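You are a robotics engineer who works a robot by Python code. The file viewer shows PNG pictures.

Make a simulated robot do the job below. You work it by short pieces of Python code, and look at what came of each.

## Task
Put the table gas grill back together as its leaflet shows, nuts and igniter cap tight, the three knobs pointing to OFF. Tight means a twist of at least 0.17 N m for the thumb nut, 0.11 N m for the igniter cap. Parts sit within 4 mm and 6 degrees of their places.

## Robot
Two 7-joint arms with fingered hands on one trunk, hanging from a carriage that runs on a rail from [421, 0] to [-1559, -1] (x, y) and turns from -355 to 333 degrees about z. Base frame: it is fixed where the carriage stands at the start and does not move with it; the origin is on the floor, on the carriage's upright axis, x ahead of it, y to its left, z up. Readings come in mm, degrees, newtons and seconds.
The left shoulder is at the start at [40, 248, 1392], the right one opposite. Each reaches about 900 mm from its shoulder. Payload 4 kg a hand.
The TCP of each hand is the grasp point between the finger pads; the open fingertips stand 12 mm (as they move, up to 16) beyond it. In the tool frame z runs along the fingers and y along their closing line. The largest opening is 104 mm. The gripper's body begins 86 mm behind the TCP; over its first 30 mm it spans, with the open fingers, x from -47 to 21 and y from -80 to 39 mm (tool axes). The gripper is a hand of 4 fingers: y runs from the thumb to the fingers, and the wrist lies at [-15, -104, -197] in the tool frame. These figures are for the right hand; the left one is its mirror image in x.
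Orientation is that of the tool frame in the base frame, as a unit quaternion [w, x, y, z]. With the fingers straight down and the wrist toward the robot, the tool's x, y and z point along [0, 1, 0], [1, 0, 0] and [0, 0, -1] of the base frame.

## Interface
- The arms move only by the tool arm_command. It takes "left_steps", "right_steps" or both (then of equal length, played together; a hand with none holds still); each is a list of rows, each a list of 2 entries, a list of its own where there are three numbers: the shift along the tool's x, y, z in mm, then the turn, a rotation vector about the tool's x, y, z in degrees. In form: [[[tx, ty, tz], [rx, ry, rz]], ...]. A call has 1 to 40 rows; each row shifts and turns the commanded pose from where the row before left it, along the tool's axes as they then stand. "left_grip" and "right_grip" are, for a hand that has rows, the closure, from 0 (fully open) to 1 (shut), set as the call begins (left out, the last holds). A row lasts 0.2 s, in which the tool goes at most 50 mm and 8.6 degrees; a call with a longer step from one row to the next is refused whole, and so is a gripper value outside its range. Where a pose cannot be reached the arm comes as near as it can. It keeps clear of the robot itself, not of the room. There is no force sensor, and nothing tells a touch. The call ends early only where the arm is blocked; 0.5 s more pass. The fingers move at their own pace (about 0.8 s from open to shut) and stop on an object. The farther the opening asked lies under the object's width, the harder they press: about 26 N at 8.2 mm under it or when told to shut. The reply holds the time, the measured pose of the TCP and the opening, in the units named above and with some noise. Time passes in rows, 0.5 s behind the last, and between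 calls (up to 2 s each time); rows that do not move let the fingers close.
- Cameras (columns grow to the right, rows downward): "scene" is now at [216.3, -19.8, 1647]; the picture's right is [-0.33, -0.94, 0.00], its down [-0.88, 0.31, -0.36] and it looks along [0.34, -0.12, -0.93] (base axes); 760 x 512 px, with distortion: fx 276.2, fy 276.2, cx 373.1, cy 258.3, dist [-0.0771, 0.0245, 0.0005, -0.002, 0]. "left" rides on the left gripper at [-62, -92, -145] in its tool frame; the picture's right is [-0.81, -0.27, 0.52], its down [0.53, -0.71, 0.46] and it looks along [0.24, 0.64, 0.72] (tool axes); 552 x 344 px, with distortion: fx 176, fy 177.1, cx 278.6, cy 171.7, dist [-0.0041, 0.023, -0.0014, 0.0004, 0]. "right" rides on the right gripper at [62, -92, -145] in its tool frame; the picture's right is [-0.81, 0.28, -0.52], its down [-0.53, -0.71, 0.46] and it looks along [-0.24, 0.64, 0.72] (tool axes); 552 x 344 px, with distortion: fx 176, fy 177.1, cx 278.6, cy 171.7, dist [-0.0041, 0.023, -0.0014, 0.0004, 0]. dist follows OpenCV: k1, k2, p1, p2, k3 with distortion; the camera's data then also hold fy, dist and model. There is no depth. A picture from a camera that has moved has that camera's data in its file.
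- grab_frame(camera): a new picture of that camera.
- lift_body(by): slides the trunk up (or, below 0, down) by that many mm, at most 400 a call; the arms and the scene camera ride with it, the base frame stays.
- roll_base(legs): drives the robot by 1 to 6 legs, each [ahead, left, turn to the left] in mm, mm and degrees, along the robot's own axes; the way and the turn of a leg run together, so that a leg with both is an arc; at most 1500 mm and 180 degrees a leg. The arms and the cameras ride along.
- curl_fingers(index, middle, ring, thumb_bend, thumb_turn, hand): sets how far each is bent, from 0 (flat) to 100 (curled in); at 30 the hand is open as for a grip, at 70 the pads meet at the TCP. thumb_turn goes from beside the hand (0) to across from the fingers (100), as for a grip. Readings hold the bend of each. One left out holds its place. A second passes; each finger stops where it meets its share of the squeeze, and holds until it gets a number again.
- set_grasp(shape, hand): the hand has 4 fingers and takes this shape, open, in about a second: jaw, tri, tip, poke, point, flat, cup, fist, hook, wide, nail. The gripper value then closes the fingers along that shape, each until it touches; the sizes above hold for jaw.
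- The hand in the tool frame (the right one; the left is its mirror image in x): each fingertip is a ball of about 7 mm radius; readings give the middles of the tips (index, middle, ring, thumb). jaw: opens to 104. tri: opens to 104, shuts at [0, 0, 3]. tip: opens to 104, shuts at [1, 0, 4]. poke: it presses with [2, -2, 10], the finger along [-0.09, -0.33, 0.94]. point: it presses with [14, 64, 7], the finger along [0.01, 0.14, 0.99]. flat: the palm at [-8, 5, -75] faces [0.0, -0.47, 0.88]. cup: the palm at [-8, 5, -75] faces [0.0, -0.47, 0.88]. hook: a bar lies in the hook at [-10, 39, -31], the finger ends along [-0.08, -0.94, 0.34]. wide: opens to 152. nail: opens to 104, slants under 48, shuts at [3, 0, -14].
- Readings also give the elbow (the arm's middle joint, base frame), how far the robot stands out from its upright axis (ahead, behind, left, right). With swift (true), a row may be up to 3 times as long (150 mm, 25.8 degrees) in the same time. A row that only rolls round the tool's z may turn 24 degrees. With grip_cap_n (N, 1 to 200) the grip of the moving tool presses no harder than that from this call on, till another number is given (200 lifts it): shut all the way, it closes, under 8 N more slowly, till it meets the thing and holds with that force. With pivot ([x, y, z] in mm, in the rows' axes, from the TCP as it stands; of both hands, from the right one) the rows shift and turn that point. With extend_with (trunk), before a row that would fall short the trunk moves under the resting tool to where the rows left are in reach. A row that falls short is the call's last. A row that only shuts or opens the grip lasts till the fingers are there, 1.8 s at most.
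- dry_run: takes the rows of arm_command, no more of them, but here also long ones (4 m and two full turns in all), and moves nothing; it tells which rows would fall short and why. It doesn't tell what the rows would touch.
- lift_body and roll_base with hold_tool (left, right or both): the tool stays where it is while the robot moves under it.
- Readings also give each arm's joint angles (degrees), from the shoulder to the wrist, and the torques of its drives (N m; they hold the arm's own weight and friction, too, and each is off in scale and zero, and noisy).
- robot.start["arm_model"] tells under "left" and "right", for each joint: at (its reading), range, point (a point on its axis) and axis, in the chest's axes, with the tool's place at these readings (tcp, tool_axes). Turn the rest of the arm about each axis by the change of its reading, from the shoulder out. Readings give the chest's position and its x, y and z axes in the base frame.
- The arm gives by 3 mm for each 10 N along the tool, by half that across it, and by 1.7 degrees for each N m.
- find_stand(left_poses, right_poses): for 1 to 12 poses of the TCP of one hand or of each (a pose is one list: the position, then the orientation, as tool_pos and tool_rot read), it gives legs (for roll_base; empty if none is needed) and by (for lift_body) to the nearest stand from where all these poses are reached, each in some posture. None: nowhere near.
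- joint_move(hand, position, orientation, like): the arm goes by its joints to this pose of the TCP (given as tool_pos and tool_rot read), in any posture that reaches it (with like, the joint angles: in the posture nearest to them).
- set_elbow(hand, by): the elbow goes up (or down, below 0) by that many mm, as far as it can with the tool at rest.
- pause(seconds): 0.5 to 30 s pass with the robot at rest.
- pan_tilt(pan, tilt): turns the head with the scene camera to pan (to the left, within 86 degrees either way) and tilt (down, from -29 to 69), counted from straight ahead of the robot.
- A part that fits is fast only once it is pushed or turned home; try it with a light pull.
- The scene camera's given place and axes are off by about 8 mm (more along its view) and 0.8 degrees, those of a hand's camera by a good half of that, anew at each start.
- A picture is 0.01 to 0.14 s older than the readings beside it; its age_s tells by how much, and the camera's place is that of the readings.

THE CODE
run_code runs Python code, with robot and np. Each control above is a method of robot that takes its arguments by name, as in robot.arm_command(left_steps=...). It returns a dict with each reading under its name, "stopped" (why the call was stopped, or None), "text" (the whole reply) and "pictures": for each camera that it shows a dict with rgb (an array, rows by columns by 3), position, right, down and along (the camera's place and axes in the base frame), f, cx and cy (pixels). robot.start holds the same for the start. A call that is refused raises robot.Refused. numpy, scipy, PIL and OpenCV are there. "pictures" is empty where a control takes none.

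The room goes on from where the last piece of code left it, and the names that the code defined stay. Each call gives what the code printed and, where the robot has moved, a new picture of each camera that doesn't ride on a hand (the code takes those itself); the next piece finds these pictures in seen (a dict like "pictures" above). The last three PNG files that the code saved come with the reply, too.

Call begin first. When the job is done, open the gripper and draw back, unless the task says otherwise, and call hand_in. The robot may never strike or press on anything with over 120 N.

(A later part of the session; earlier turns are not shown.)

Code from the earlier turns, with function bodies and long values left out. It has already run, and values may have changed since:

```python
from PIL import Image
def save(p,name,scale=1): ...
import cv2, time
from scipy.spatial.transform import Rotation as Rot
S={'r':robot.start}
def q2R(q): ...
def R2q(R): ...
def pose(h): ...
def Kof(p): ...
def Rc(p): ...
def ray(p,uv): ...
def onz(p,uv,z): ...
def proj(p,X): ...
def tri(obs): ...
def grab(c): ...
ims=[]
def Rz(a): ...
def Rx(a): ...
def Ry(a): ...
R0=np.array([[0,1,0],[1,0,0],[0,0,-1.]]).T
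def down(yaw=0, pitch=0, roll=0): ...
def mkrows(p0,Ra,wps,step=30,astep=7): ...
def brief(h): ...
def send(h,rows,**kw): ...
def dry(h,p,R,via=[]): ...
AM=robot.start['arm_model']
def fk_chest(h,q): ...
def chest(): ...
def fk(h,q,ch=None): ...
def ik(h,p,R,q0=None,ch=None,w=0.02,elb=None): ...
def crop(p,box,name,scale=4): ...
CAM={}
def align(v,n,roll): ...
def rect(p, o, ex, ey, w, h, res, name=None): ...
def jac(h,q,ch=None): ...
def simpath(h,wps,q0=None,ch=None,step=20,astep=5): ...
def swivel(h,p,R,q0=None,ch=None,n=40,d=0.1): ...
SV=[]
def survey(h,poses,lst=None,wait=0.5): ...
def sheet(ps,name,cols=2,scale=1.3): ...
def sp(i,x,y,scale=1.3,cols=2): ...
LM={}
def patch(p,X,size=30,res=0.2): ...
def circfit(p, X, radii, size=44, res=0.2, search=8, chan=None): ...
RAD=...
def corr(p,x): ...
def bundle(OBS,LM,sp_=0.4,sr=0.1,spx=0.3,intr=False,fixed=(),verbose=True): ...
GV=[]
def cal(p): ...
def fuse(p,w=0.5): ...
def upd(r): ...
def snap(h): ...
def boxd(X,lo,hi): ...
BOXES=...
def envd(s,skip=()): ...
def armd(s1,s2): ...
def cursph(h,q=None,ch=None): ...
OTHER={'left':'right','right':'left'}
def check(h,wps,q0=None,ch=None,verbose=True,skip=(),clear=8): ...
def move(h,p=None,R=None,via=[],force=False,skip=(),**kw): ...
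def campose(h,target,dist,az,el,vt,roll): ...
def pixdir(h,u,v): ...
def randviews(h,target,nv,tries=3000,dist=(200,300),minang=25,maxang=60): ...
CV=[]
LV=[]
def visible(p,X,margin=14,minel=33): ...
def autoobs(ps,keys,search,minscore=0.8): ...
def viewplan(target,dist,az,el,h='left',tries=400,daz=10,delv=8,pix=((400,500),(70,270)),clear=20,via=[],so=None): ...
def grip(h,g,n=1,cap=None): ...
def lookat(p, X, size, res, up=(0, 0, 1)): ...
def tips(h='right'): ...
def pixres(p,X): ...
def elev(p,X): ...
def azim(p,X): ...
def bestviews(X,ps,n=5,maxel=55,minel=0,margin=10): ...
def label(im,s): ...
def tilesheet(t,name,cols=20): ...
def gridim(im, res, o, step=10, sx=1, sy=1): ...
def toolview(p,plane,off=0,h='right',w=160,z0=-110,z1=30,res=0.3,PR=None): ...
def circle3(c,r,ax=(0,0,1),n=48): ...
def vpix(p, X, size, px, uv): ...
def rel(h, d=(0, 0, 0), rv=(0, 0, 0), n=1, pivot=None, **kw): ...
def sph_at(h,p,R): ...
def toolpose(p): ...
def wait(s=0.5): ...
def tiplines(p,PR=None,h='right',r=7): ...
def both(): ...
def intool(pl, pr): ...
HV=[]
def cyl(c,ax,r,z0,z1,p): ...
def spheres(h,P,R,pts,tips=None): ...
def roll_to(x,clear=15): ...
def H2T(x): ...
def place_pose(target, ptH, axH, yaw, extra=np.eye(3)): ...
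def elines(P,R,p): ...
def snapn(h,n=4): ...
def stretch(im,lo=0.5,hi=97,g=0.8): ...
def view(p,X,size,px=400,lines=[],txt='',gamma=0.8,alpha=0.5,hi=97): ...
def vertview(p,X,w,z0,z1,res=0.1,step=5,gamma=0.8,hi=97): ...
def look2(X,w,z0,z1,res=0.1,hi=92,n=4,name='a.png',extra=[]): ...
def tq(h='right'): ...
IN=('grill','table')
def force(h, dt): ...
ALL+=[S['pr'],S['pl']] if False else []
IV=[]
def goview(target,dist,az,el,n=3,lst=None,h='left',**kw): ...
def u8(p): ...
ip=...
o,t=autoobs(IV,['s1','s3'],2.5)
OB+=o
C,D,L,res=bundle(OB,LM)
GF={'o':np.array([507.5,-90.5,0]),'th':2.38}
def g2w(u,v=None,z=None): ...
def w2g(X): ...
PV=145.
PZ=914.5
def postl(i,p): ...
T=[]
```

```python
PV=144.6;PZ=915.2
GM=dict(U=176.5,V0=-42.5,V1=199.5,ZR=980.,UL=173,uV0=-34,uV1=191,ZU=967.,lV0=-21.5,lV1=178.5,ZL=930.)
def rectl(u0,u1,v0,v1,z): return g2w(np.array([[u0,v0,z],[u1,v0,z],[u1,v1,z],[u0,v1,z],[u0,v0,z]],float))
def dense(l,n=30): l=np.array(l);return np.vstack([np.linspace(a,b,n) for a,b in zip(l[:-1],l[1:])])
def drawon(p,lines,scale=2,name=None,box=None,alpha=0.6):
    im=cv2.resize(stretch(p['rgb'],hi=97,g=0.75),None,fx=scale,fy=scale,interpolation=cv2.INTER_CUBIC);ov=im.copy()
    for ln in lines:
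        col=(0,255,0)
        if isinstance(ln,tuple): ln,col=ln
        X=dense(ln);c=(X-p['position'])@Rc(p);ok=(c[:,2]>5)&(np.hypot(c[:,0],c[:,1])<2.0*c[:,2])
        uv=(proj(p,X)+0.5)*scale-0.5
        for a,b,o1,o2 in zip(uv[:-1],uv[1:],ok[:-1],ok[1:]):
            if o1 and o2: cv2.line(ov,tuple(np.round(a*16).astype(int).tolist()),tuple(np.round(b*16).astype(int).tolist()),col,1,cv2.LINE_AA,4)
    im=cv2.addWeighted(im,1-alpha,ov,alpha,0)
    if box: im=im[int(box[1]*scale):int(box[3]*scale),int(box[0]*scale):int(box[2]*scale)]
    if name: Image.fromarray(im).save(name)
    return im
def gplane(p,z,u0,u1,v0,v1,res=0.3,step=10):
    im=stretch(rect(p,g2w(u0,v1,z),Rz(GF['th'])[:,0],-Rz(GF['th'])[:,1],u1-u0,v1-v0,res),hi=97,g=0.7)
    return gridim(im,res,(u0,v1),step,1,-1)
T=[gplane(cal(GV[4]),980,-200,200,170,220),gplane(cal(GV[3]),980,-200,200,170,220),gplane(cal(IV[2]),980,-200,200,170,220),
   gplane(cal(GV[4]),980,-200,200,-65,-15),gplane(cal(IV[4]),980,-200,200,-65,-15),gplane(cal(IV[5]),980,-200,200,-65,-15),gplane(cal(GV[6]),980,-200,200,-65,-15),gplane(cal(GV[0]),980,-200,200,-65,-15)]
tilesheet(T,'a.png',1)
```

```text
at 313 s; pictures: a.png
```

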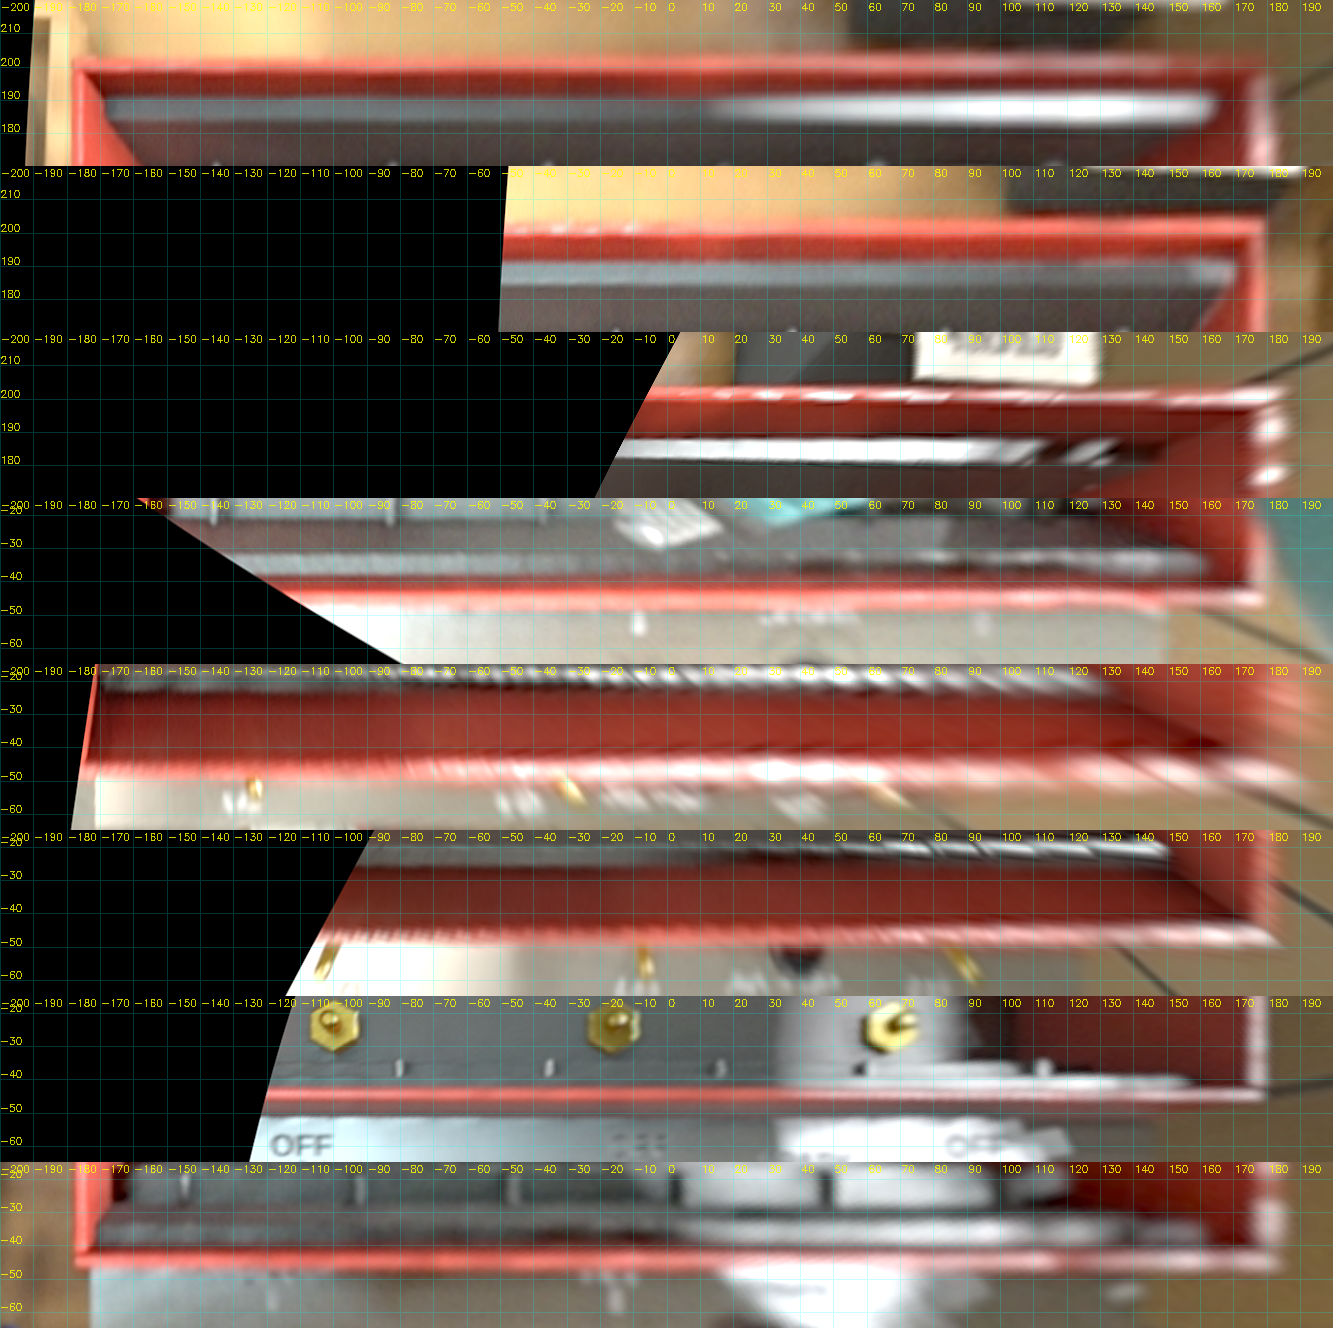

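```python
GM.update(U=174.5,V0=-43,V1=199,ZR=980.5)
def margins(h,q): rg=np.array(AM[h]['range']);return np.minimum(q-rg[:,0],rg[:,1]-q)
for x0 in(50,150,250):
  for yaw in(-88,-75):
    ch=(np.array([x0,0,1538.]),np.eye(3));p=np.array([643,-36.7,935.])
    o=simpath('right',[([x0+470,-150,1050],down(0)),(p+[0,0,100],down(yaw)),(p,down(yaw))],[2.3,45.8,-41.4,119.2,4.2,-64.0,56.1],ch)
    print(x0,yaw,o[-1][0].round(0),o[-1][1],round(o[-1][2],1),np.min([margins('right',x[0]) for x in o],0).round(0))
```

```text
50 -88 [ 50. -26. -14.   5. -36. -81. 131.] [ 232.2 -141.2 1265. ] 124.9 [ 52.  -3. 102.   2. 121. -16.  41.]
50 -75 [ 47. -24. -28.   4. -33. -74. 126.] [ 348.2  -51.3 1510.7] 140.0 [ 71.  -8. 102. -27. 131.  22.  41.]
150 -88 [ 34. -22. -30.  25. -29. -88. 131.] [ 377.4 -113.2 1308.1] 0.0 [ 71.   1. 102.  23. 133.   6.  41.]
150 -75 [ 26. -16. -37.  41. -29. -88. 120.] [ 347.8 -139.3 1274.5] 0.0 [ 71.   7. 102.  27. 134.  10.  52.]
250 -88 [  10.  -14.  -36.   61.  -35. -101.  128.] [ 366.9 -150.  1236.9] 0.0 [ 71.   9. 101.  27. 127.  -1.  44.]
250 -75 [  8. -10. -42.  67. -34. -98. 119.] [ 354.8 -173.2 1227.5] 0.0 [ 71.  13. 100.  27. 128.   3.  53.]
at 313 s; pictures: none, as the robot has not moved
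```

```python
def parkL(z=1180,y=60,dx=470):
    c=chest()[0];tgt=np.array([c[0]+dx,y,z]);R=down(-60,25)
    P,_=pose('left');via=[(np.r_[P[:2],max(P[2]+40,1080)],None)] if P[2]<1100 else []
    if not check('left',via+[(tgt,R)],verbose=None): via=[]
    move('left',tgt,R,via=via,step=30,astep=7)
def homeR(p=None,R=None,like=[0,35,-20,115,10,-65,35]):
    c=chest()[0];p=[c[0]+470,-280,1100] if p is None else p;R=down(0) if R is None else R
    upd(robot.joint_move(hand='right',position=[float(x) for x in p],orientation=R2q(R),like=[float(x) for x in like]));brief('right')
parkL();homeR()
roll_to(-330)
TV=[]
survey('right',[([160,-140,1000],down(30,-15)),([20,-130,1000],down(20,-20))],TV)
def topview(p,z,x0,x1,y0,y1,res=0.4,step=20,hi=99.5,g=0.9):
    im=stretch(rect(p,[x1,y1,z],[0,-1,0],[-1,0,0],y1-y0,x1-x0,res),hi=hi,g=g)
    return gridim(im,res,(y1,x1),step,-1,-1)
tilesheet([topview(cal(SV[6]),885,120,330,-280,-50),topview(cal(TV[0]),885,120,330,-280,-50)],'a.png')
```

```text
check left BAD margins [108.  44.  52.  30. 117. 105. 154.] err 0.0 {'wallL': -57} qend [ 62.  57. -95. 114.  47. -10.  18.]
Traceback (most recent call last):
  File "code59", line 10, in <module>
    parkL();homeR()
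    ~~~~~^^
  File "code59", line 6, in parkL
    move('left',tgt,R,via=via,step=30,astep=7)
    ~~~~^^^^^^^^^^^^^^^^^^^^^^^^^^^^^^^^^^^^^^
  File "code24", line 51, in move
    if not check(h,list(via)+[(p,R)],verbose=False,skip=skip) and not force: raise RuntimeError('path check failed')
                                                                             ^^^^^^^^^^^^^^^^^^^^^^^^^^^^^^^^^^^^^^^
RuntimeError: path check failed
at 313 s; pictures: none, as the robot has not moved
```

```python
def elbow_down(h,ytarget,minmargin=12,clear=25):
    # swing the elbow down/inward until |y| <= ytarget (from the rail), as the model allows
    P,R,pts,_=jac(h,S['r'][h+'_joint angles']);sw=swivel(h,P,R,n=30,d=0.06);so=cursph(OTHER[h]);z0=pts[3][2]
    br=[[x for x in sw if x[0]>0],[x for x in sw if x[0]<0][::-1]];br=min(br,key=lambda b:b[1][2][2]);best=None;zl=z0
    if abs(pts[3][1])<=ytarget: return
    for i,q,e in br:
        s=cursph(h,q)
        if e[2]>zl-1.0 or margins(h,q).min()<minmargin or min(min(envd(s[11:]).values()),armd(s[11:],so))<clear: break
        best=e;zl=e[2]
        if abs(e[1])<=ytarget: break
    if best is not None and z0-best[2]>8:
        upd(robot.set_elbow(hand=h,by=float(best[2]-z0)));print(h,'elbow',S['r'][h+'_elbow'],'planned',best)
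def parkL(z=1180,y=40,dx=520):
    elbow_down('left',230)
    c=chest()[0];tgt=np.array([c[0]+dx,y,z]);R=down(-45,20)
    P,_=pose('left');via=[(np.r_[P[:2],max(P[2]+40,1080)],None)] if P[2]<1100 else []
    if via and not check('left',via+[(tgt,R)],verbose=None): via=[]
    move('left',tgt,R,via=via,step=30,astep=7);elbow_down('left',260)
parkL();homeR()
roll_to(-330)
TV=[]
survey('right',[([160,-160,1000],down(20,-15)),([20,-160,1000],down(20,-20))],TV)
def topview(p,z,x0,x1,y0,y1,res=0.4,step=20,hi=99.5,g=0.9):
    im=stretch(rect(p,[x1,y1,z],[0,-1,0],[-1,0,0],y1-y0,x1-x0,res),hi=hi,g=g)
    return gridim(im,res,(y1,x1),step,-1,-1)
tilesheet([topview(cal(SV[6]),885,120,330,-280,-50),topview(cal(SV[0]),885,120,330,-280,-50)],'a.png')
```

```text
check left BAD margins [105.  43.  53.  33. 131.  80. 148.] err 0.0 {'wallL': -10} qend [ 39.  44. -65. 111.  33. -35.  24.]
Traceback (most recent call last):
  File "code60", line 20, in <module>
    parkL();homeR()
    ~~~~~^^
  File "code60", line 19, in parkL
    move('left',tgt,R,via=via,step=30,astep=7);elbow_down('left',260)
    ~~~~^^^^^^^^^^^^^^^^^^^^^^^^^^^^^^^^^^^^^^
  File "code24", line 51, in move
    if not check(h,list(via)+[(p,R)],verbose=False,skip=skip) and not force: raise RuntimeError('path check failed')
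                                                                             ^^^^^^^^^^^^^^^^^^^^^^^^^^^^^^^^^^^^^^^
RuntimeError: path check failed
at 313 s; pictures: none, as the robot has not moved
```

```python
brief('left')
P,R,pts,_=jac('left',S['r']['left_joint angles'])
for i,q,e in swivel('left',P,R,n=30,d=0.06)[::4]:
    s=cursph('left',q);d=envd(s[11:]);print(i,q.round(0),e.round(0),min(d,key=d.get),round(min(d.values())))
```

```text
left t 313.1 pos [ 556.  -137.8 1054.9] yaw -119.3 z [0.772, -0.413, -0.482] open 0.0 q [48.9, 17.9, -95.6, 77.5, -1.3, -0.4, -18.9] elb [332.2, 318.8, 1327.4]
-29 [ 48.  18. -94.  77.  68.  -1. -90.] [ 326.  319. 1323.] wallL 126
-25 [ 48.  18. -95.  77.  59.  -1. -80.] [ 328.  319. 1324.] wallL 126
-21 [ 48.  18. -95.  77.  49.  -1. -70.] [ 328.  319. 1325.] wallL 126
-17 [ 49.  18. -95.  77.  40.  -1. -60.] [ 329.  319. 1326.] wallL 126
-13 [ 49.  18. -95.  77.  30.  -0. -51.] [ 329.  319. 1326.] wallL 126
-9 [ 49.  18. -95.  77.  20.  -0. -41.] [ 330.  318. 1327.] wallL 127
-5 [ 49.  18. -95.  77.  11.  -0. -31.] [ 330.  318. 1327.] wallL 127
-1 [ 49.  18. -96.  77.   1.  -0. -21.] [ 330.  318. 1327.] wallL 127
2 [ 49.  18. -96.  78.  -6.  -0. -14.] [ 330.  318. 1327.] wallL 127
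6 [ 49.  18. -96.  78. -16.  -0.  -4.] [ 331.  318. 1328.] wallL 127
10 [ 49.  18. -96.  78. -25.  -0.   6.] [ 331.  318. 1328.] wallL 127
14 [ 49.  18. -96.  78. -35.  -0.  15.] [ 331.  318. 1328.] wallL 127
18 [ 49.  18. -96.  78. -45.  -1.  25.] [ 332.  318. 1329.] wallL 127
22 [ 50.  18. -96.  78. -54.  -1.  35.] [ 332.  318. 1329.] wallL 127
26 [ 50.  18. -97.  78. -64.  -1.  45.] [ 333.  318. 1330.] wallL 127
at 313 s; pictures: none, as the robot has not moved
```

```python
def staged(h,p,R,ytarget=250,nmax=5,**kw):
    for it in range(nmax):
        P,Ra=pose(h);rv=Rot.from_matrix(Ra.T@R).as_rotvec();done=False
        for f in(1,0.7,0.5,0.3,0.15):
            w=(P+(np.array(p)-P)*f,Ra@Rot.from_rotvec(rv*f).as_matrix())
            if check(h,[w],verbose=None,clear=20 if f<1 else 12,skip=kw.get('skip',())):
                move(h,*w,quiet=f<1,**kw);done=f==1;break
        if done: return True
        elbow_down(h,ytarget)
    raise RuntimeError('staged failed')
def parkL(z=1180,y=40,dx=520):
    c=chest()[0];P,Ra=pose('left')
    if P[2]<1060: staged('left',np.r_[P[:2],1090],Ra)
    staged('left',np.array([c[0]+dx,y,z]),down(-35,15));elbow_down('left',270)
parkL();homeR()
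roll_to(-330)
TV=[]
survey('right',[([160,-160,1000],down(20,-15)),([20,-160,1000],down(20,-20))],TV)
def topview(p,z,x0,x1,y0,y1,res=0.4,step=20,hi=99.5,g=0.9):
    im=stretch(rect(p,[x1,y1,z],[0,-1,0],[-1,0,0],y1-y0,x1-x0,res),hi=hi,g=g)
    return gridim(im,res,(y1,x1),step,-1,-1)
tilesheet([topview(cal(SV[6]),885,120,330,-280,-50),topview(cal(SV[0]),885,120,330,-280,-50)],'a.png')
```

```text
left t 313.9 pos [ 555.5 -137.7 1093.1] yaw -119.4 z [0.77, -0.416, -0.484] open 0.0 q [54.1, 20.3, -98.1, 84.5, 1.2, -4.4, -16.7] elb [344.9, 331.3, 1348.8]
left t 317.2 pos [ 572.4   37.8 1179.8] yaw -35.1 z [0.212, -0.147, -0.966] open 0.0 q [32.5, 37.8, -56.6, 112.6, 23.5, -50.6, 30.8] elb [254.8, 426.1, 1319.8]
right t 319.8 pos [ 522.5 -279.6 1100.1] yaw 0.1 z [0.001, 0.001, -1.0] open 24.9 q [-4.3, 40.1, -16.9, 116.6, 17.7, -64.1, 32.5] elb [101.0, -453.6, 1285.0]
chest [-322.8, -0.8, 1539.0]
at 327 s; pictures: scene, a.png
```

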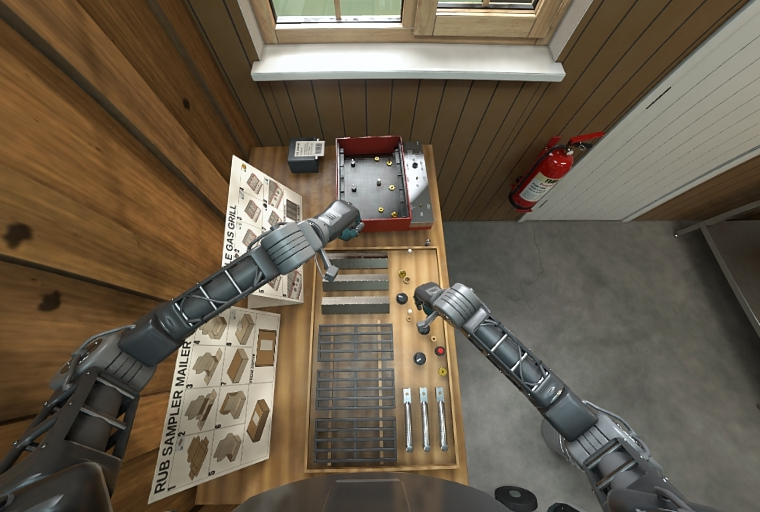

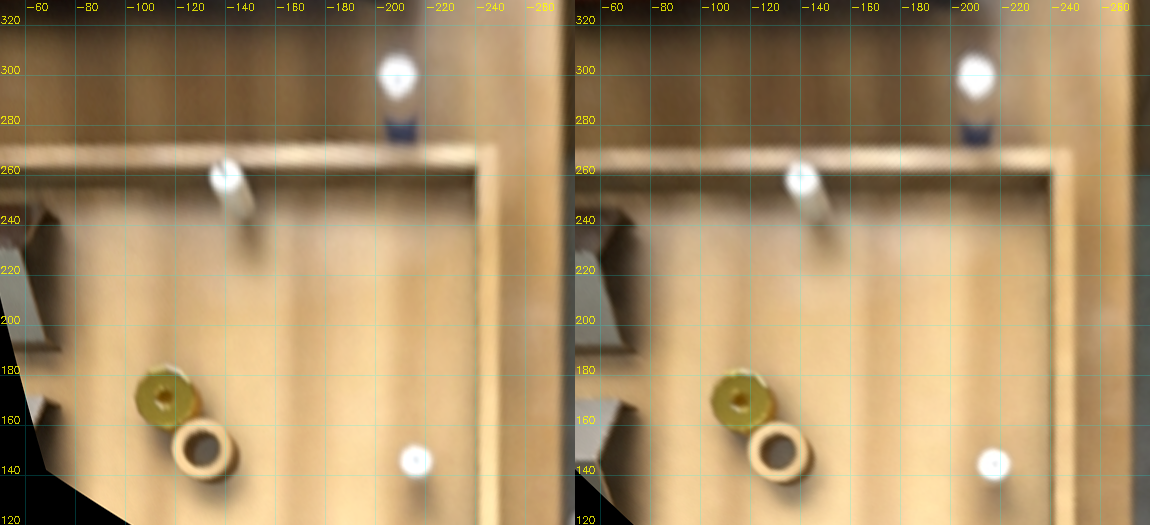

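```python
def elbow_down(h,ytarget,minmargin=12,clear=25):
    P,R,pts,_=jac(h,S['r'][h+'_joint angles']);sw=swivel(h,P,R,n=30,d=0.06);so=cursph(OTHER[h]);z0=pts[3][2]
    br=[[x for x in sw if x[0]>0],[x for x in sw if x[0]<0][::-1]];br=min(br,key=lambda b:b[1][2][2]);best=None;zl=z0
    if abs(pts[3][1])<=ytarget: return
    cl=lambda s:min(min(envd(s[11:]).values()),armd(s[11:],so));c0=min(clear,cl(cursph(h))-1)
    for i,q,e in br:
        if e[2]>zl-1.0 or margins(h,q).min()<minmargin or cl(cursph(h,q))<c0: break
        best=e;zl=e[2]
        if abs(e[1])<=ytarget: break
    if best is not None and z0-best[2]>8:
        upd(robot.set_elbow(hand=h,by=float(best[2]-z0)));print(h,'elbow',S['r'][h+'_elbow'],'planned',best)
elbow_down('left',270)
print(tri([(cal(SV[0]),sp(0,321,234)),(cal(SV[1]),sp(1,1066,184)),(cal(SV[2]),sp(2,331,579)),(cal(SV[6]),sp(6,270,1573)),(cal(LV[0]),sp(0,323,84,0.8,3)),(cal(LV[1]),sp(1,733,58,0.8,3)),(cal(LV[8]),sp(8,1148,622,0.8,3)),(cal(CV[4]),sp(4,638,437,0.8,3))]))
def hover_measure(E,rad,yaw,offH,hover=28,search=3,chan=None,skip=('table',),R=None):
    R=down(yaw) if R is None else R
    G=np.array(E)+R@H2T(offH)
    move('right',G+[0,0,hover+60],R,skip=skip,quiet=True);move('right',G+[0,0,hover],R,skip=skip,step=15,quiet=True);wait()
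    pr=cal(snapn('right',3));P,Rm=toolpose(pr);En,s=circfit(pr,E,rad,search=search,chan=chan)
    d=En+R@H2T(offH)-P;print('seen',En-E,'score %.1f'%s,'todo',d)
    return d,pr,En
E=LM['e3'].copy();E[2]=896.5
d,pr,En=hover_measure(E,[(6,-1)],25,[-1.6,0,-3])
Image.fromarray(view(pr,En,60,400,[circle3(En,6)]+tiplines(pr,toolpose(pr)),hi=99.9)).save('a.png')
```

```text
left elbow [-216.3, 281.3, 1226.2] planned [-222.5  267.4 1219.1]
(array([ 273.4, -246.5,  881.7]), [[3.9, -1.7], [-0.0, 0.5], [-0.6, 0.6], [-0.7, -0.5], [-3.5, -3.3], [-0.9, 1.7], [7.0, 0.4], [0.9, -1.5]])
seen [ 0.5 -2.1  0. ] score 1.7 todo [  0.8  -0.9 -28.1]
at 332 s; pictures: scene, a.png
```

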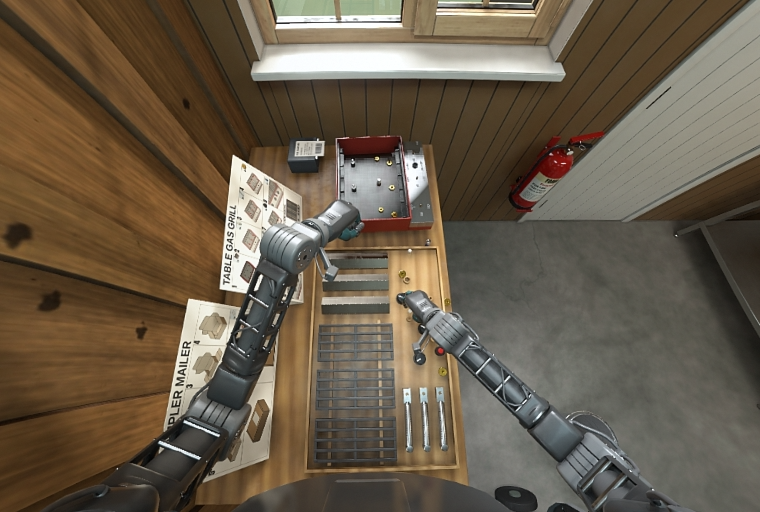

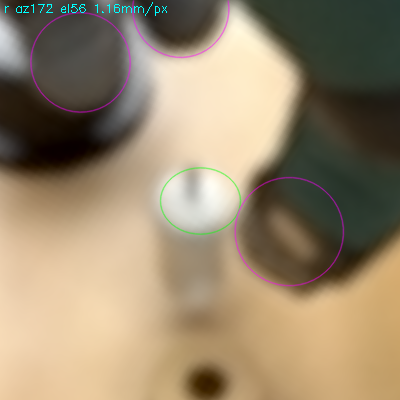

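```python
def whitefit(p,E,search=3):
    q=dict(p);b=p['rgb'][...,2].astype(np.float32);u,v=proj(p,E);loc=b[int(v)-14:int(v)+15,int(u)-14:int(u)+15]
    hi=np.percentile(b[int(v)-4:int(v)+5,int(u)-4:int(u)+5],80);lo=np.median(loc);lo=max(lo,0.55*hi)
    q['rgb']=np.repeat(np.clip(b,lo,hi)[...,None],3,2);return circfit(q,E,[(6,-1)],search=search)
En,s=whitefit(pr,E);print(En-E,s)
P,_=toolpose(pr);d=En+down(25)@H2T([-1.6,0,-3])-P;print(d)
rel('right',[d[0],d[1],0]);rel('right',[0,0,d[2]],n=4);wait()
pr=cal(snapn('right',3));P,R=toolpose(pr);En,s=whitefit(pr,E);print(En-E,'in H',R0@R.T@(En-P));tips()
Image.fromarray(view(pr,En,60,400,[circle3(En,6)]+tiplines(pr,toolpose(pr)),hi=99.9)).save('a.png')
```

```text
[ 1.  -1.6  0. ] 1.946213718260104
[  1.3  -0.5 -28.1]
[ 1.2 -0.9  0. ] in H [ 2.4 -0.   3.4]
tri open 24.9 bend [60.0, 60.0, 95.0, 60.0, 100.0] tips [[8.0, 19.0, 4.1], [-9.4, 20.0, 4.4], [-24.6, -6.8, -55.8], [-0.2, -20.7, 3.4]]
at 334 s; pictures: scene, a.png
```

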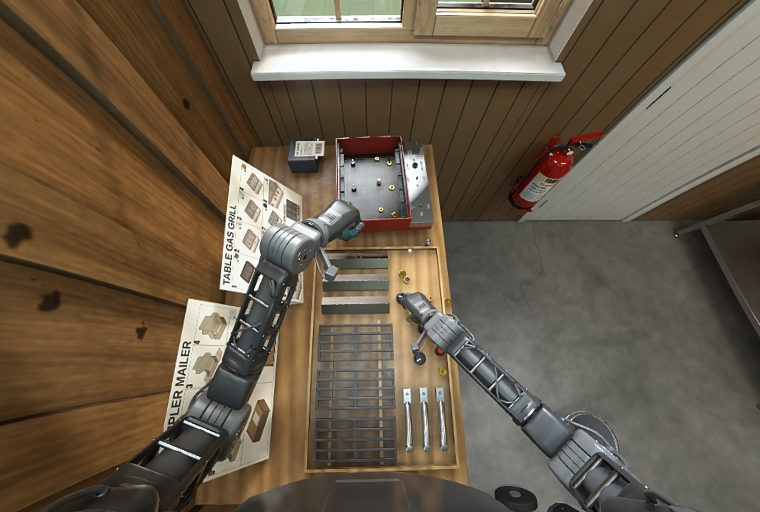

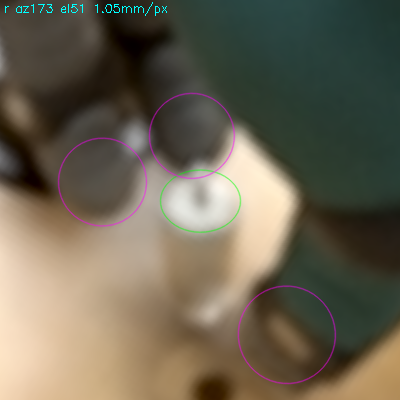

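```python
grip('right',1,cap=4);wait();tips();grip('right',1,n=2,cap=5.5)
rel('right',[0,0,40],n=5);tips()
move('right',[120,-200,1060],down(0),skip=('table',),via=[(pose('right')[0]+[0,0,60],None)])
pr=cal(snapn('right',2));Image.fromarray(view(pr,pose('right')[0],60,300,hi=99)).save('a.png')
roll_to(130);tips()
SK=g2w(137.3,48,905.7);print(SK)
o=simpath('right',[(SK+[0,-20,130],down(-72)),(SK+[0,0,25],down(-72))]);so=cursph('right',o[-1][0]);print(o[-1][0],np.min([margins('right',x[0]) for x in o],0),armd(so,cursph('left')))
v=viewplan(SK+[0,0,8],190,170,40,pix=((420,470),(100,240)),daz=40,delv=8,clear=15,tries=3000,so=so);print(v)
```

```text
tri open 2.0 bend [67.0, 70.0, 98.0, 68.0, 100.0] tips [[9.1, 8.5, 4.8], [-8.1, 7.5, 4.1], [-24.9, -6.5, -60.8], [0.6, -11.6, 3.3]]
tri open 1.3 bend [69.0, 70.0, 100.0, 69.0, 100.0] tips [[9.4, 6.8, 4.5], [-8.9, 6.2, 3.9], [-25.3, -4.0, -64.8], [-0.7, -10.5, 3.9]]
right t 340.2 pos [ 119.6 -199.5 1059.4] yaw -0.2 z [-0.001, 0.001, -1.0] open 3.3 q [-5.7, 29.7, -25.3, 115.7, 2.6, -65.4, 37.1] elb [-283.9, -398.9, 1246.2]
chest [130.4, -0.7, 1538.5]
tri open 3.3 bend [69.0, 70.0, 100.0, 67.0, 100.0] tips [[9.4, 6.8, 4.5], [-8.9, 6.2, 3.9], [-25.3, -4.0, -64.8], [-0.7, -10.5, 3.9]]
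[642.7 -36.8 905.7]
[ 28.9 -22.2 -22.8  31.6 -43.4 -80.5 115.8] [ 61.    0.8 117.1  29.5 119.5  17.6  56.2] -5.203033032655227
no view 0
None
at 343 s; pictures: scene, a.png
```

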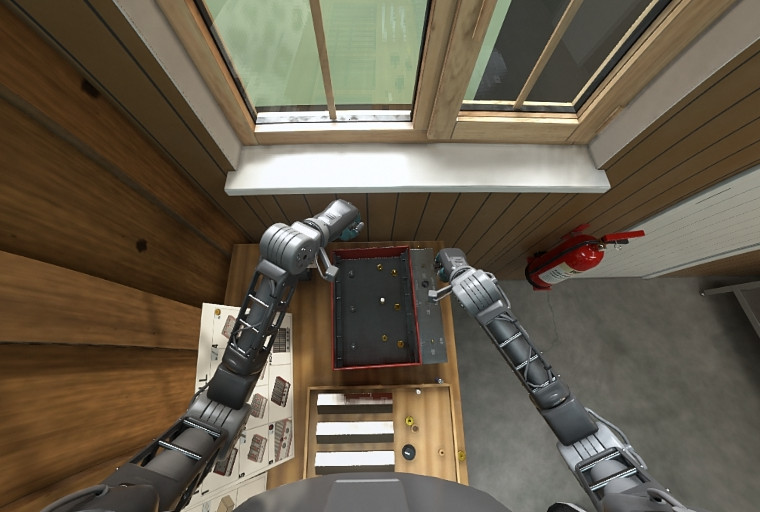

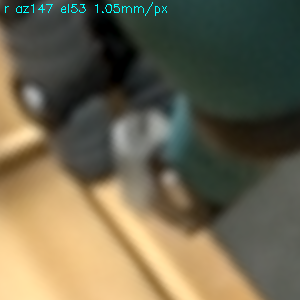

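```python
parkL(1150,120,400)
for dist,el in((230,33),(270,28),(320,26)):
    v=viewplan(SK+[0,0,8],dist,155,el,pix=((420,480),(90,250)),daz=35,delv=6,clear=15,tries=3000,so=so)
    if v is not None: print(dist,v,v[0]+v[1]@CAM['left'][0]);break
```

```text
left t 344.6 pos [ 531.1  120.5 1149.4] yaw -35.3 z [0.217, -0.147, -0.965] open 0.0 q [-18.0, 26.8, -15.9, 131.9, 24.5, -53.1, -6.0] elb [108.5, 390.6, 1251.5]
left elbow [85.4, 318.8, 1234.3] planned [  78.4  284.3 1227.8]
230 (array([ 569.2,  -84.3, 1072.9]), array([[-0.2, -0.3,  0.9],
       [-0.3, -0.9, -0.4],
       [ 0.9, -0.4,  0.1]])) [ 477.8   68.7 1034.4]
at 346 s; pictures: scene
```

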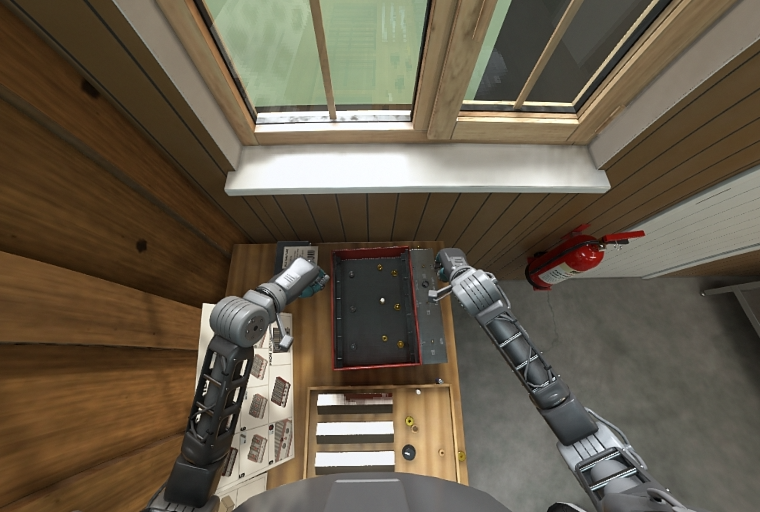

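```python
def inhand(Pm,yaws=(0,85),dist=180,z0=-35,z1=15,w=40,res=0.1,el=8,az=100,name='a.png',skip=()):
    Pm=np.array(Pm,float);so=np.vstack([sph_at('right',Pm,down(y)) for y in list(yaws)+[np.mean(yaws)]]+[cursph('right')])
    v=viewplan(Pm+[0,0,(z0+z1)/2],dist,az,el,pix=((420,470),(100,240)),daz=15,delv=8,clear=15,tries=3000,so=so)
    move('left',*v,step=25,astep=6,quiet=True);T=[];HV.clear()
    for y in yaws:
        move('right',Pm,down(y),quiet=True,skip=skip);wait();pr=cal(snapn('right',1));pl=cal(snapn('left',4));HV.append(intool(pl,pr))
        T.append(vertview(HV[-1],[0,0,0],w,z0,z1,res,hi=98))
    if name: tilesheet(T,name)
    return T
inhand([600,-190,1090]);tips()
```

```text
tri open 2.6 bend [68.0, 70.0, 100.0, 68.0, 100.0] tips [[9.2, 6.6, 5.0], [-8.9, 6.2, 3.9], [-25.3, -4.0, -64.8], [-0.6, -10.6, 3.3]]
at 354 s; pictures: scene, a.png
```

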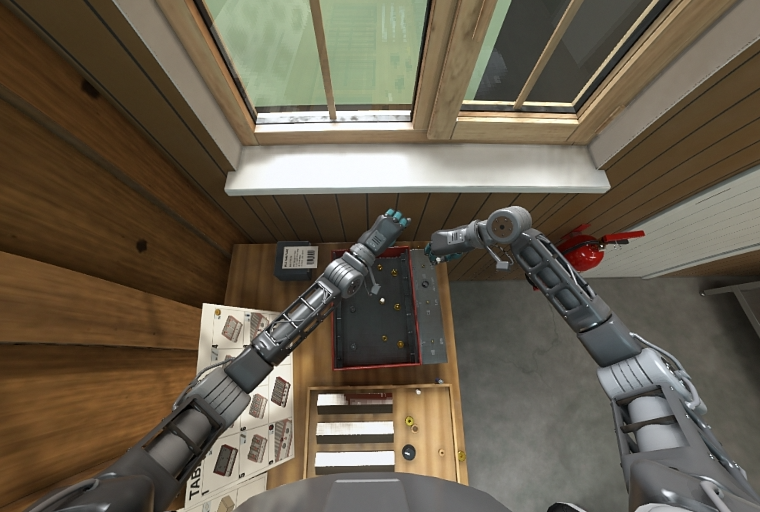

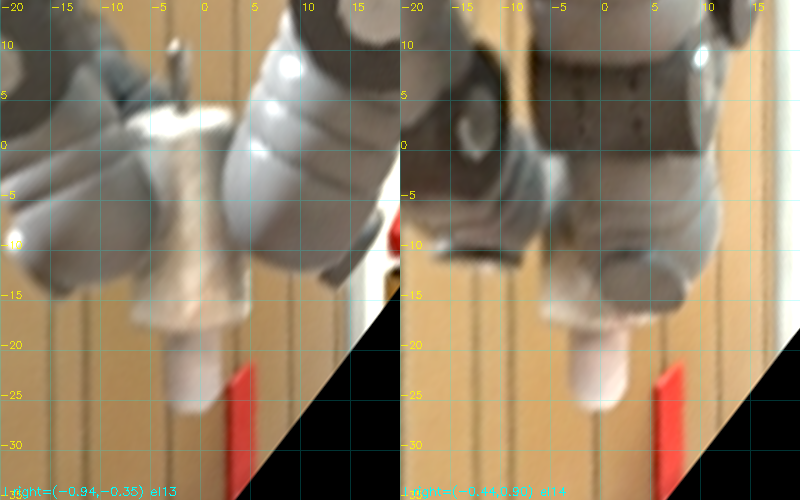

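```python
def solveH(v1,v2,m1,m2):
    A=[]
    for q in(v1,v2):
        n=-q['position'][:2]/np.linalg.norm(q['position'][:2]);A.append([n[1],-n[0]])
    return np.linalg.solve(A,[m1,m2])
ptH=np.r_[solveH(*HV,-0.7,-0.15),-25.7];axH=np.r_[solveH(*HV,-0.05,0),1];print(ptH,axH*100)
move('right',[600,-220,1070],down(0))
staged('left',np.array([480,130,1130.]),down(-45,25));elbow_down('left',290)
roll_to(190)
p,R=place_pose(SK+[0,0,10],ptH,axH,-72);print(p)
check('right',[(p+[0,-10,90],R),(p,R)],skip=IN)
move('right',p+[0,-10,90],R,step=20,astep=6)
```

```text
[  0.7   0.2 -25.7] [  4.5   2.2 100. ]
right t 357.4 pos [ 600.  -221.3 1069.6] yaw -0.0 z [-0.003, -0.006, -1.0] open 2.6 q [-1.7, 31.2, -24.0, 113.0, 7.2, -65.5, 34.8] elb [190.2, -407.7, 1255.6]
left elbow [79.9, 343.5, 1243.8] planned [  68.2  312.6 1236.1]
left t 361.9 pos [ 479.4  129.7 1129.6] yaw -45.2 z [0.295, -0.297, -0.908] open 0.0 q [-34.1, 26.1, -6.4, 131.5, 52.1, -38.1, -40.1] elb [34.9, 388.7, 1279.5]
left elbow [14.3, 299.9, 1258.4] planned [  12.2  282.2 1257. ]
chest [190.0, 1.0, 1539.3]
[641.4 -35.3 941.3]
check right BAD margins [ 64.   4. 114.  31. 114.  15.  59.] err 0.0 {'arm': -16} qend [ 12. -19. -29.  56. -48. -89. 113.]
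check right BAD margins [ 64.   6. 114.  31. 114.  15.  71.] err 0.0 {'grill': 35, 'arm': -1} qend [   7.  -17.  -31.   77.  -50. -100.  101.]
Traceback (most recent call last):
  File "code68", line 13, in <module>
    move('right',p+[0,-10,90],R,step=20,astep=6)
    ~~~~^^^^^^^^^^^^^^^^^^^^^^^^^^^^^^^^^^^^^^^^
  File "code24", line 51, in move
    if not check(h,list(via)+[(p,R)],verbose=False,skip=skip) and not force: raise RuntimeError('path check failed')
                                                                             ^^^^^^^^^^^^^^^^^^^^^^^^^^^^^^^^^^^^^^^
RuntimeError: path check failed
at 364 s; pictures: scene
```

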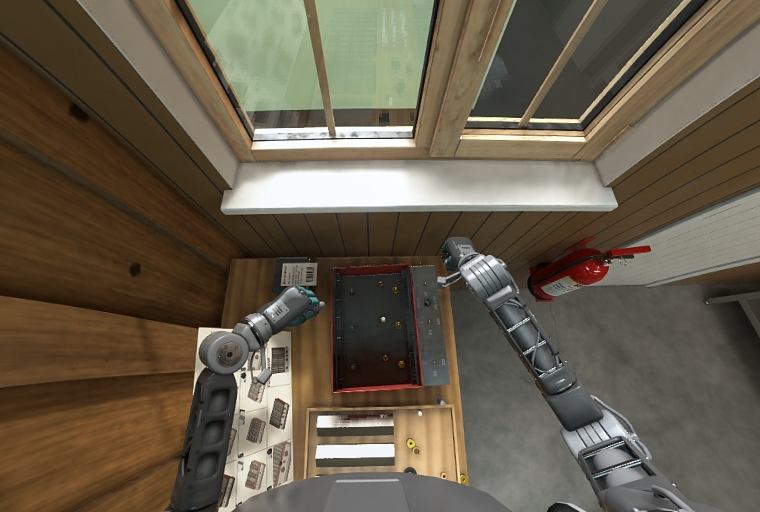

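```python
upd(robot.set_elbow(hand='right',by=40));brief('right')
def pathsph(h,wps,step=40,astep=15):
    return np.vstack([cursph(h,x[0]) for x in simpath(h,wps,step=step,astep=astep)])
wps=[(p+[0,-10,90],R),(p+[0,0,-20],R)];check('right',wps,skip=IN);so=pathsph('right',wps)
for dist,el in((230,33),(270,28),(320,26),(370,25)):
    v=viewplan(SK+[0,0,8],dist,155,el,pix=((400,480),(90,250)),daz=35,delv=6,clear=15,tries=3000,so=so)
    if v is not None: print(dist,v,v[0]+v[1]@CAM['left'][0]);break
```

```text
right t 365.5 pos [ 659.5 -219.4 1069.7] yaw 0.2 z [0.0, -0.008, -1.0] open 2.6 q [7.6, 43.4, -38.3, 112.9, 10.7, -63.4, 49.2] elb [283.1, -456.8, 1294.0]
check right BAD margins [ 73.   9. 103.  31. 129.   8.  51.] err 0.0 {'arm': -15} qend [ 18. -14. -41.  49. -34. -90. 121.]
no view 0
270 (array([675.2, 165.3, 972.2]), array([[ 0.4,  0.8,  0.5],
       [ 0.9, -0.4, -0.1],
       [ 0.1,  0.5, -0.9]])) [ 508.3  157.1 1045. ]
at 366 s; pictures: scene
```

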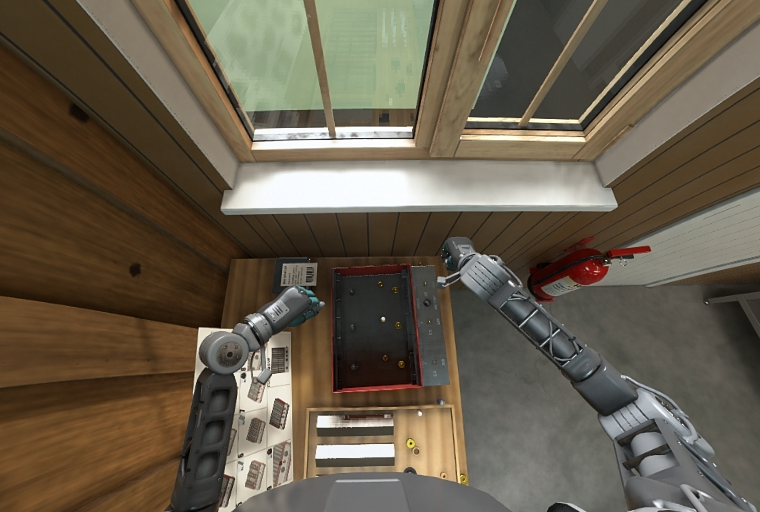

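```python
ps=seen['scene']
print(tri([(cal(GV[3]),sp(3,963,472)),(cal(GV[4]),sp(4,339,944)),(cal(IV[2]),sp(2,673,828))]))
print(tri([(cal(GV[3]),sp(3,1047,487)),(cal(GV[4]),sp(4,394,955))]))
print('label',tri([(cal(GV[3]),sp(3,1050,567)),(cal(GV[4]),sp(4,407,1022)),(ps,(317,263))]))
print('label',tri([(cal(GV[3]),sp(3,993,564)),(cal(GV[4]),sp(4,366,1019)),(ps,(314,285))]))
print('sill',tri([(ps,(221,208)),(ims[6],(255,61))]), len(ims))
print(envd(sph_at('left',*v)))
```

```text
(array([625.9, 346.6, 878.9]), [[4.2, 12.6], [-5.1, 8.5], [8.0, 36.7]])
(array([750.4, 346.3, 912.7]), [[-0.2, 1.5], [0.3, -1.2]])
label (array([728.5, 187.4, 916.2]), [[2.9, 0.2], [-0.7, -0.6], [0.1, 1.3]])
label (array([648.1, 192.8, 906.5]), [[5.5, -0.7], [0.0, -0.5], [0.4, 3.1]])
sill (array([ 774.3,  385. , 1210.1]), [[-2.8, -0.6], [2.0, 1.0]]) 7
{'table': 61.72346435701343, 'grill': 17.18665039775934, 'sill': 83.54896692037667, 'box': 18.145377254218303, 'rub': 86.32897272317854, 'wallL': 184.00419059253943, 'wallF': 107.01609883270567, 'leaf': 58.32830394830333}
at 366 s; pictures: none, as the robot has not moved
```

```python
BOXES['sill']=([765,-520,1080],[900,480,1230]);BOXES['box']=([620,180,860],[790,350,930])
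move('left',*v,step=25,astep=6)
move('right',p+[0,-10,90],R,step=20,astep=6)
move('right',p+[0,0,45],R,skip=IN,step=15)
wait();pr=cal(snapn('right',3));pl=cal(snapn('left',3))
tilesheet([view(pr,SK+[0,0,40],140,500,[circle3(SK,8)]),view(pl,SK+[0,0,60],160,500,[circle3(SK,8)])],'a.png')
```

```text
left t 367.8 pos [675.1 167.1 972.8] yaw -27.1 z [0.496, -0.084, -0.864] open 0.0 q [-14.6, 11.3, -11.9, 90.3, 49.4, -9.7, -52.1] elb [178.8, 306.0, 1218.3]
right t 371.1 pos [ 641.3  -45.2 1032.6] yaw -71.8 z [0.034, -0.037, -0.999] open 2.6 q [16.9, -5.3, -46.8, 77.1, -28.3, -108.9, 111.5] elb [340.5, -196.5, 1238.6]
right t 372.5 pos [641.5 -36.2 985.3] yaw -72.3 z [0.034, -0.039, -0.999] open 2.6 q [20.8, -5.6, -52.3, 66.3, -21.4, -103.8, 119.9] elb [357.3, -192.6, 1244.0]
at 373 s; pictures: scene, a.png
```

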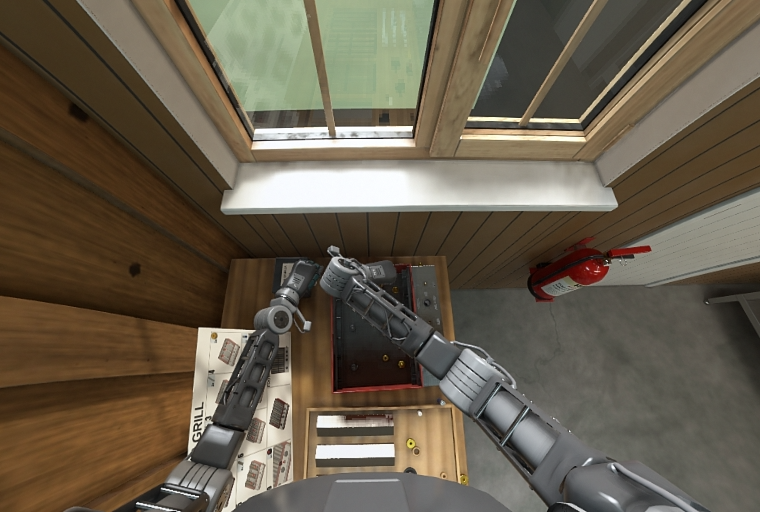

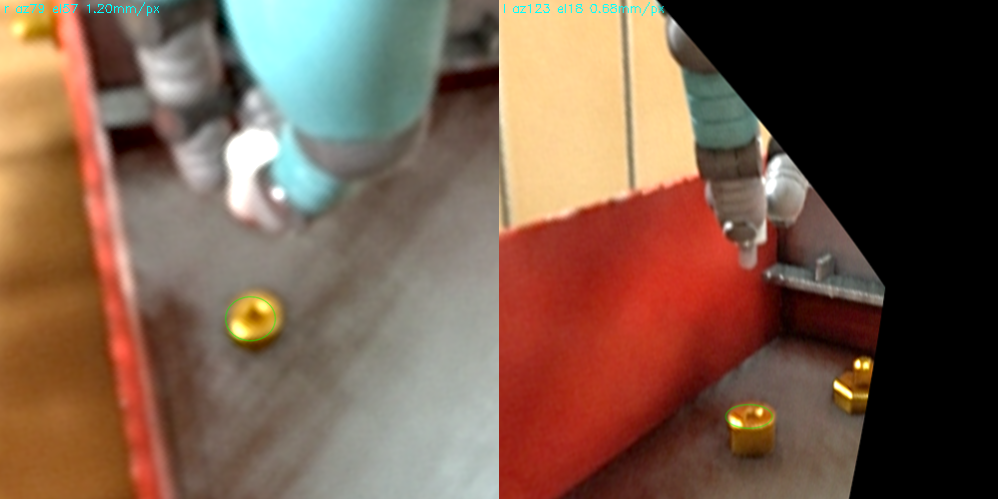

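```python
t0=tq();rel('right',[0,0,-44],n=5);print(force('right',tq()-t0));brief('right')
look2(SK,40,895,950,hi=97,n=5);tips()
P,Rm=toolpose(S['pr']);print(P+Rm@H2T(ptH)-SK)
```

```text
[-0.   0.7 -0.4]
right t 374.4 pos [641.3 -35.8 940.9] yaw -72.3 z [0.034, -0.039, -0.999] open 2.6 q [25.6, -5.6, -60.7, 55.5, -12.2, -97.7, 127.9] elb [380.2, -190.5, 1258.1]
tri open 2.6 bend [69.0, 70.0, 100.0, 68.0, 100.0] tips [[8.8, 7.9, 4.0], [-8.8, 5.8, 3.1], [-25.3, -4.0, -64.8], [-0.7, -11.0, 3.1]]
[ 0.4 -0.1  9.9]
at 375 s; pictures: scene, a.png
```

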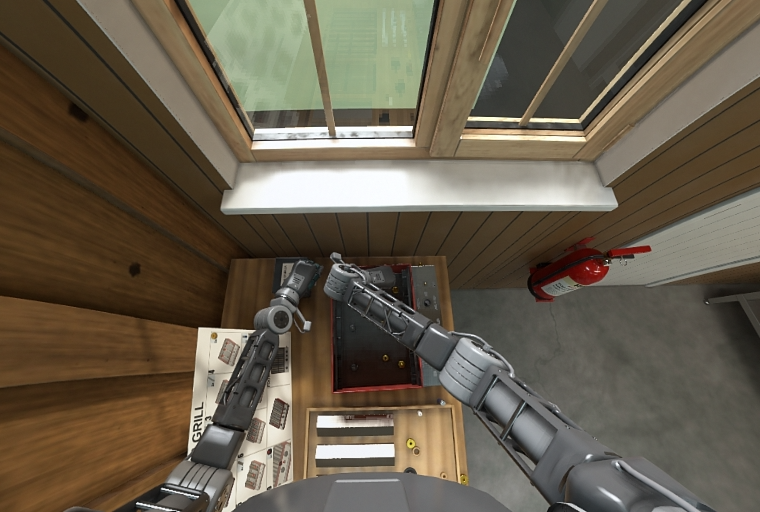

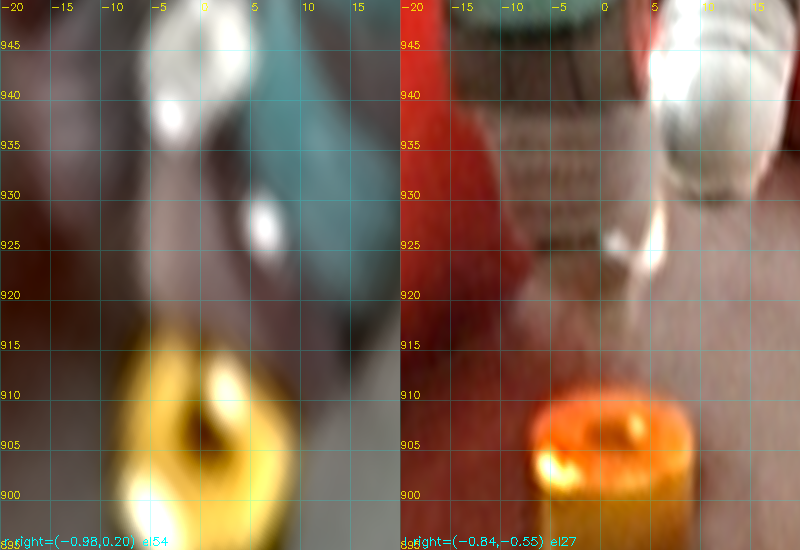

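```python
def tqn(n=2):
    out=[tq()]
    for i in range(n-1): wait();out.append(tq())
    return np.mean(out,0)
def descend(total,step=2,flim=3.5,t0=None,show=True):
    t0=tqn(2) if t0 is None else t0;done=0;log=[]
    while done<total-1e-6:
        s=min(step,total-done);rel('right',[0,0,-s]);done+=s;F=force('right',tq()-t0);log.append('%.0f:z%.1f F%s'%(done,pose('right')[0][2],F))
        if F[2]>flim or np.linalg.norm(F[:2])>2*flim+2: break
    if show: print(' | '.join(log))
    return done,F
rel('right',[-0.9,-0.6,-5],n=2)
descend(17,2,3.0)
look2(SK,40,895,945,hi=97);tips()
```

```text
2:z933.2 F[-0.7  0.5  1. ] | 4:z932.4 F[-0.1  0.1 -0.3] | 6:z930.0 F[-0.6 -0.1  0.3] | 8:z927.7 F[-0.2  0.3 -0.1] | 10:z924.3 F[-0.4  0.1  0.4] | 12:z922.4 F[-1.   0.8  0.6] | 14:z922.6 F[-1.4  0.4  2.2] | 16:z921.3 F[-3.9 -0.   7.5]
tri open 2.4 bend [69.0, 70.0, 100.0, 68.0, 100.0] tips [[8.8, 7.9, 4.0], [-8.8, 5.8, 3.1], [-25.3, -4.0, -64.8], [-0.7, -11.0, 3.1]]
at 382 s; pictures: scene, a.png
```

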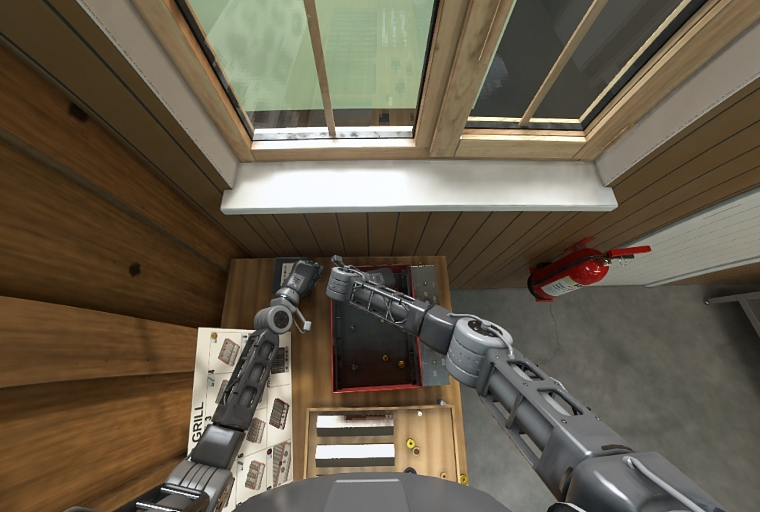

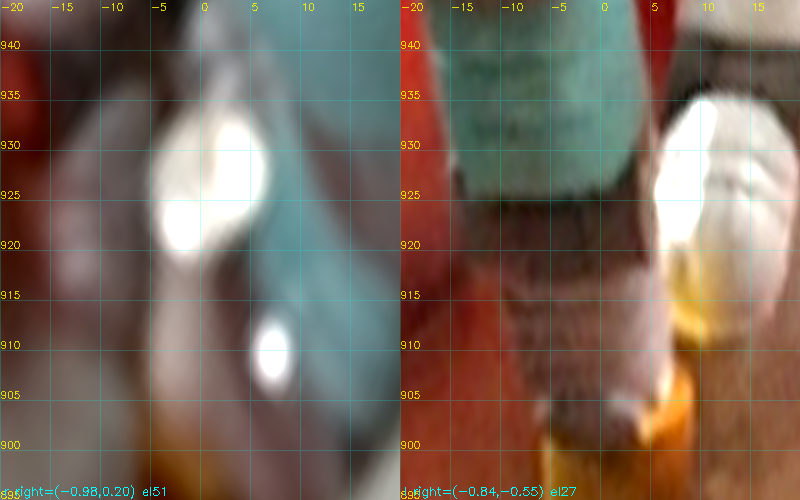

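```python
rel('right',[0,0,2]);grip('right',0.8,n=2);tips();rel('right',[0,0,30],n=4);rel('right',[-5,0,60],n=3)
look2(SK,40,895,945,hi=99);brief('right')
```

```text
tri open 22.3 bend [61.0, 62.0, 96.0, 62.0, 100.0] tips [[8.9, 17.5, 4.3], [-8.9, 19.4, 2.8], [-24.8, -6.3, -56.9], [-0.9, -19.2, 3.4]]
right t 386.2 pos [ 635.5  -36.3 1010.3] yaw -72.3 z [0.034, -0.039, -0.999] open 22.3 q [40.3, 4.6, -81.6, 72.8, 15.6, -109.4, 139.7] elb [444.0, -246.2, 1293.7]
at 386 s; pictures: scene, a.png
```

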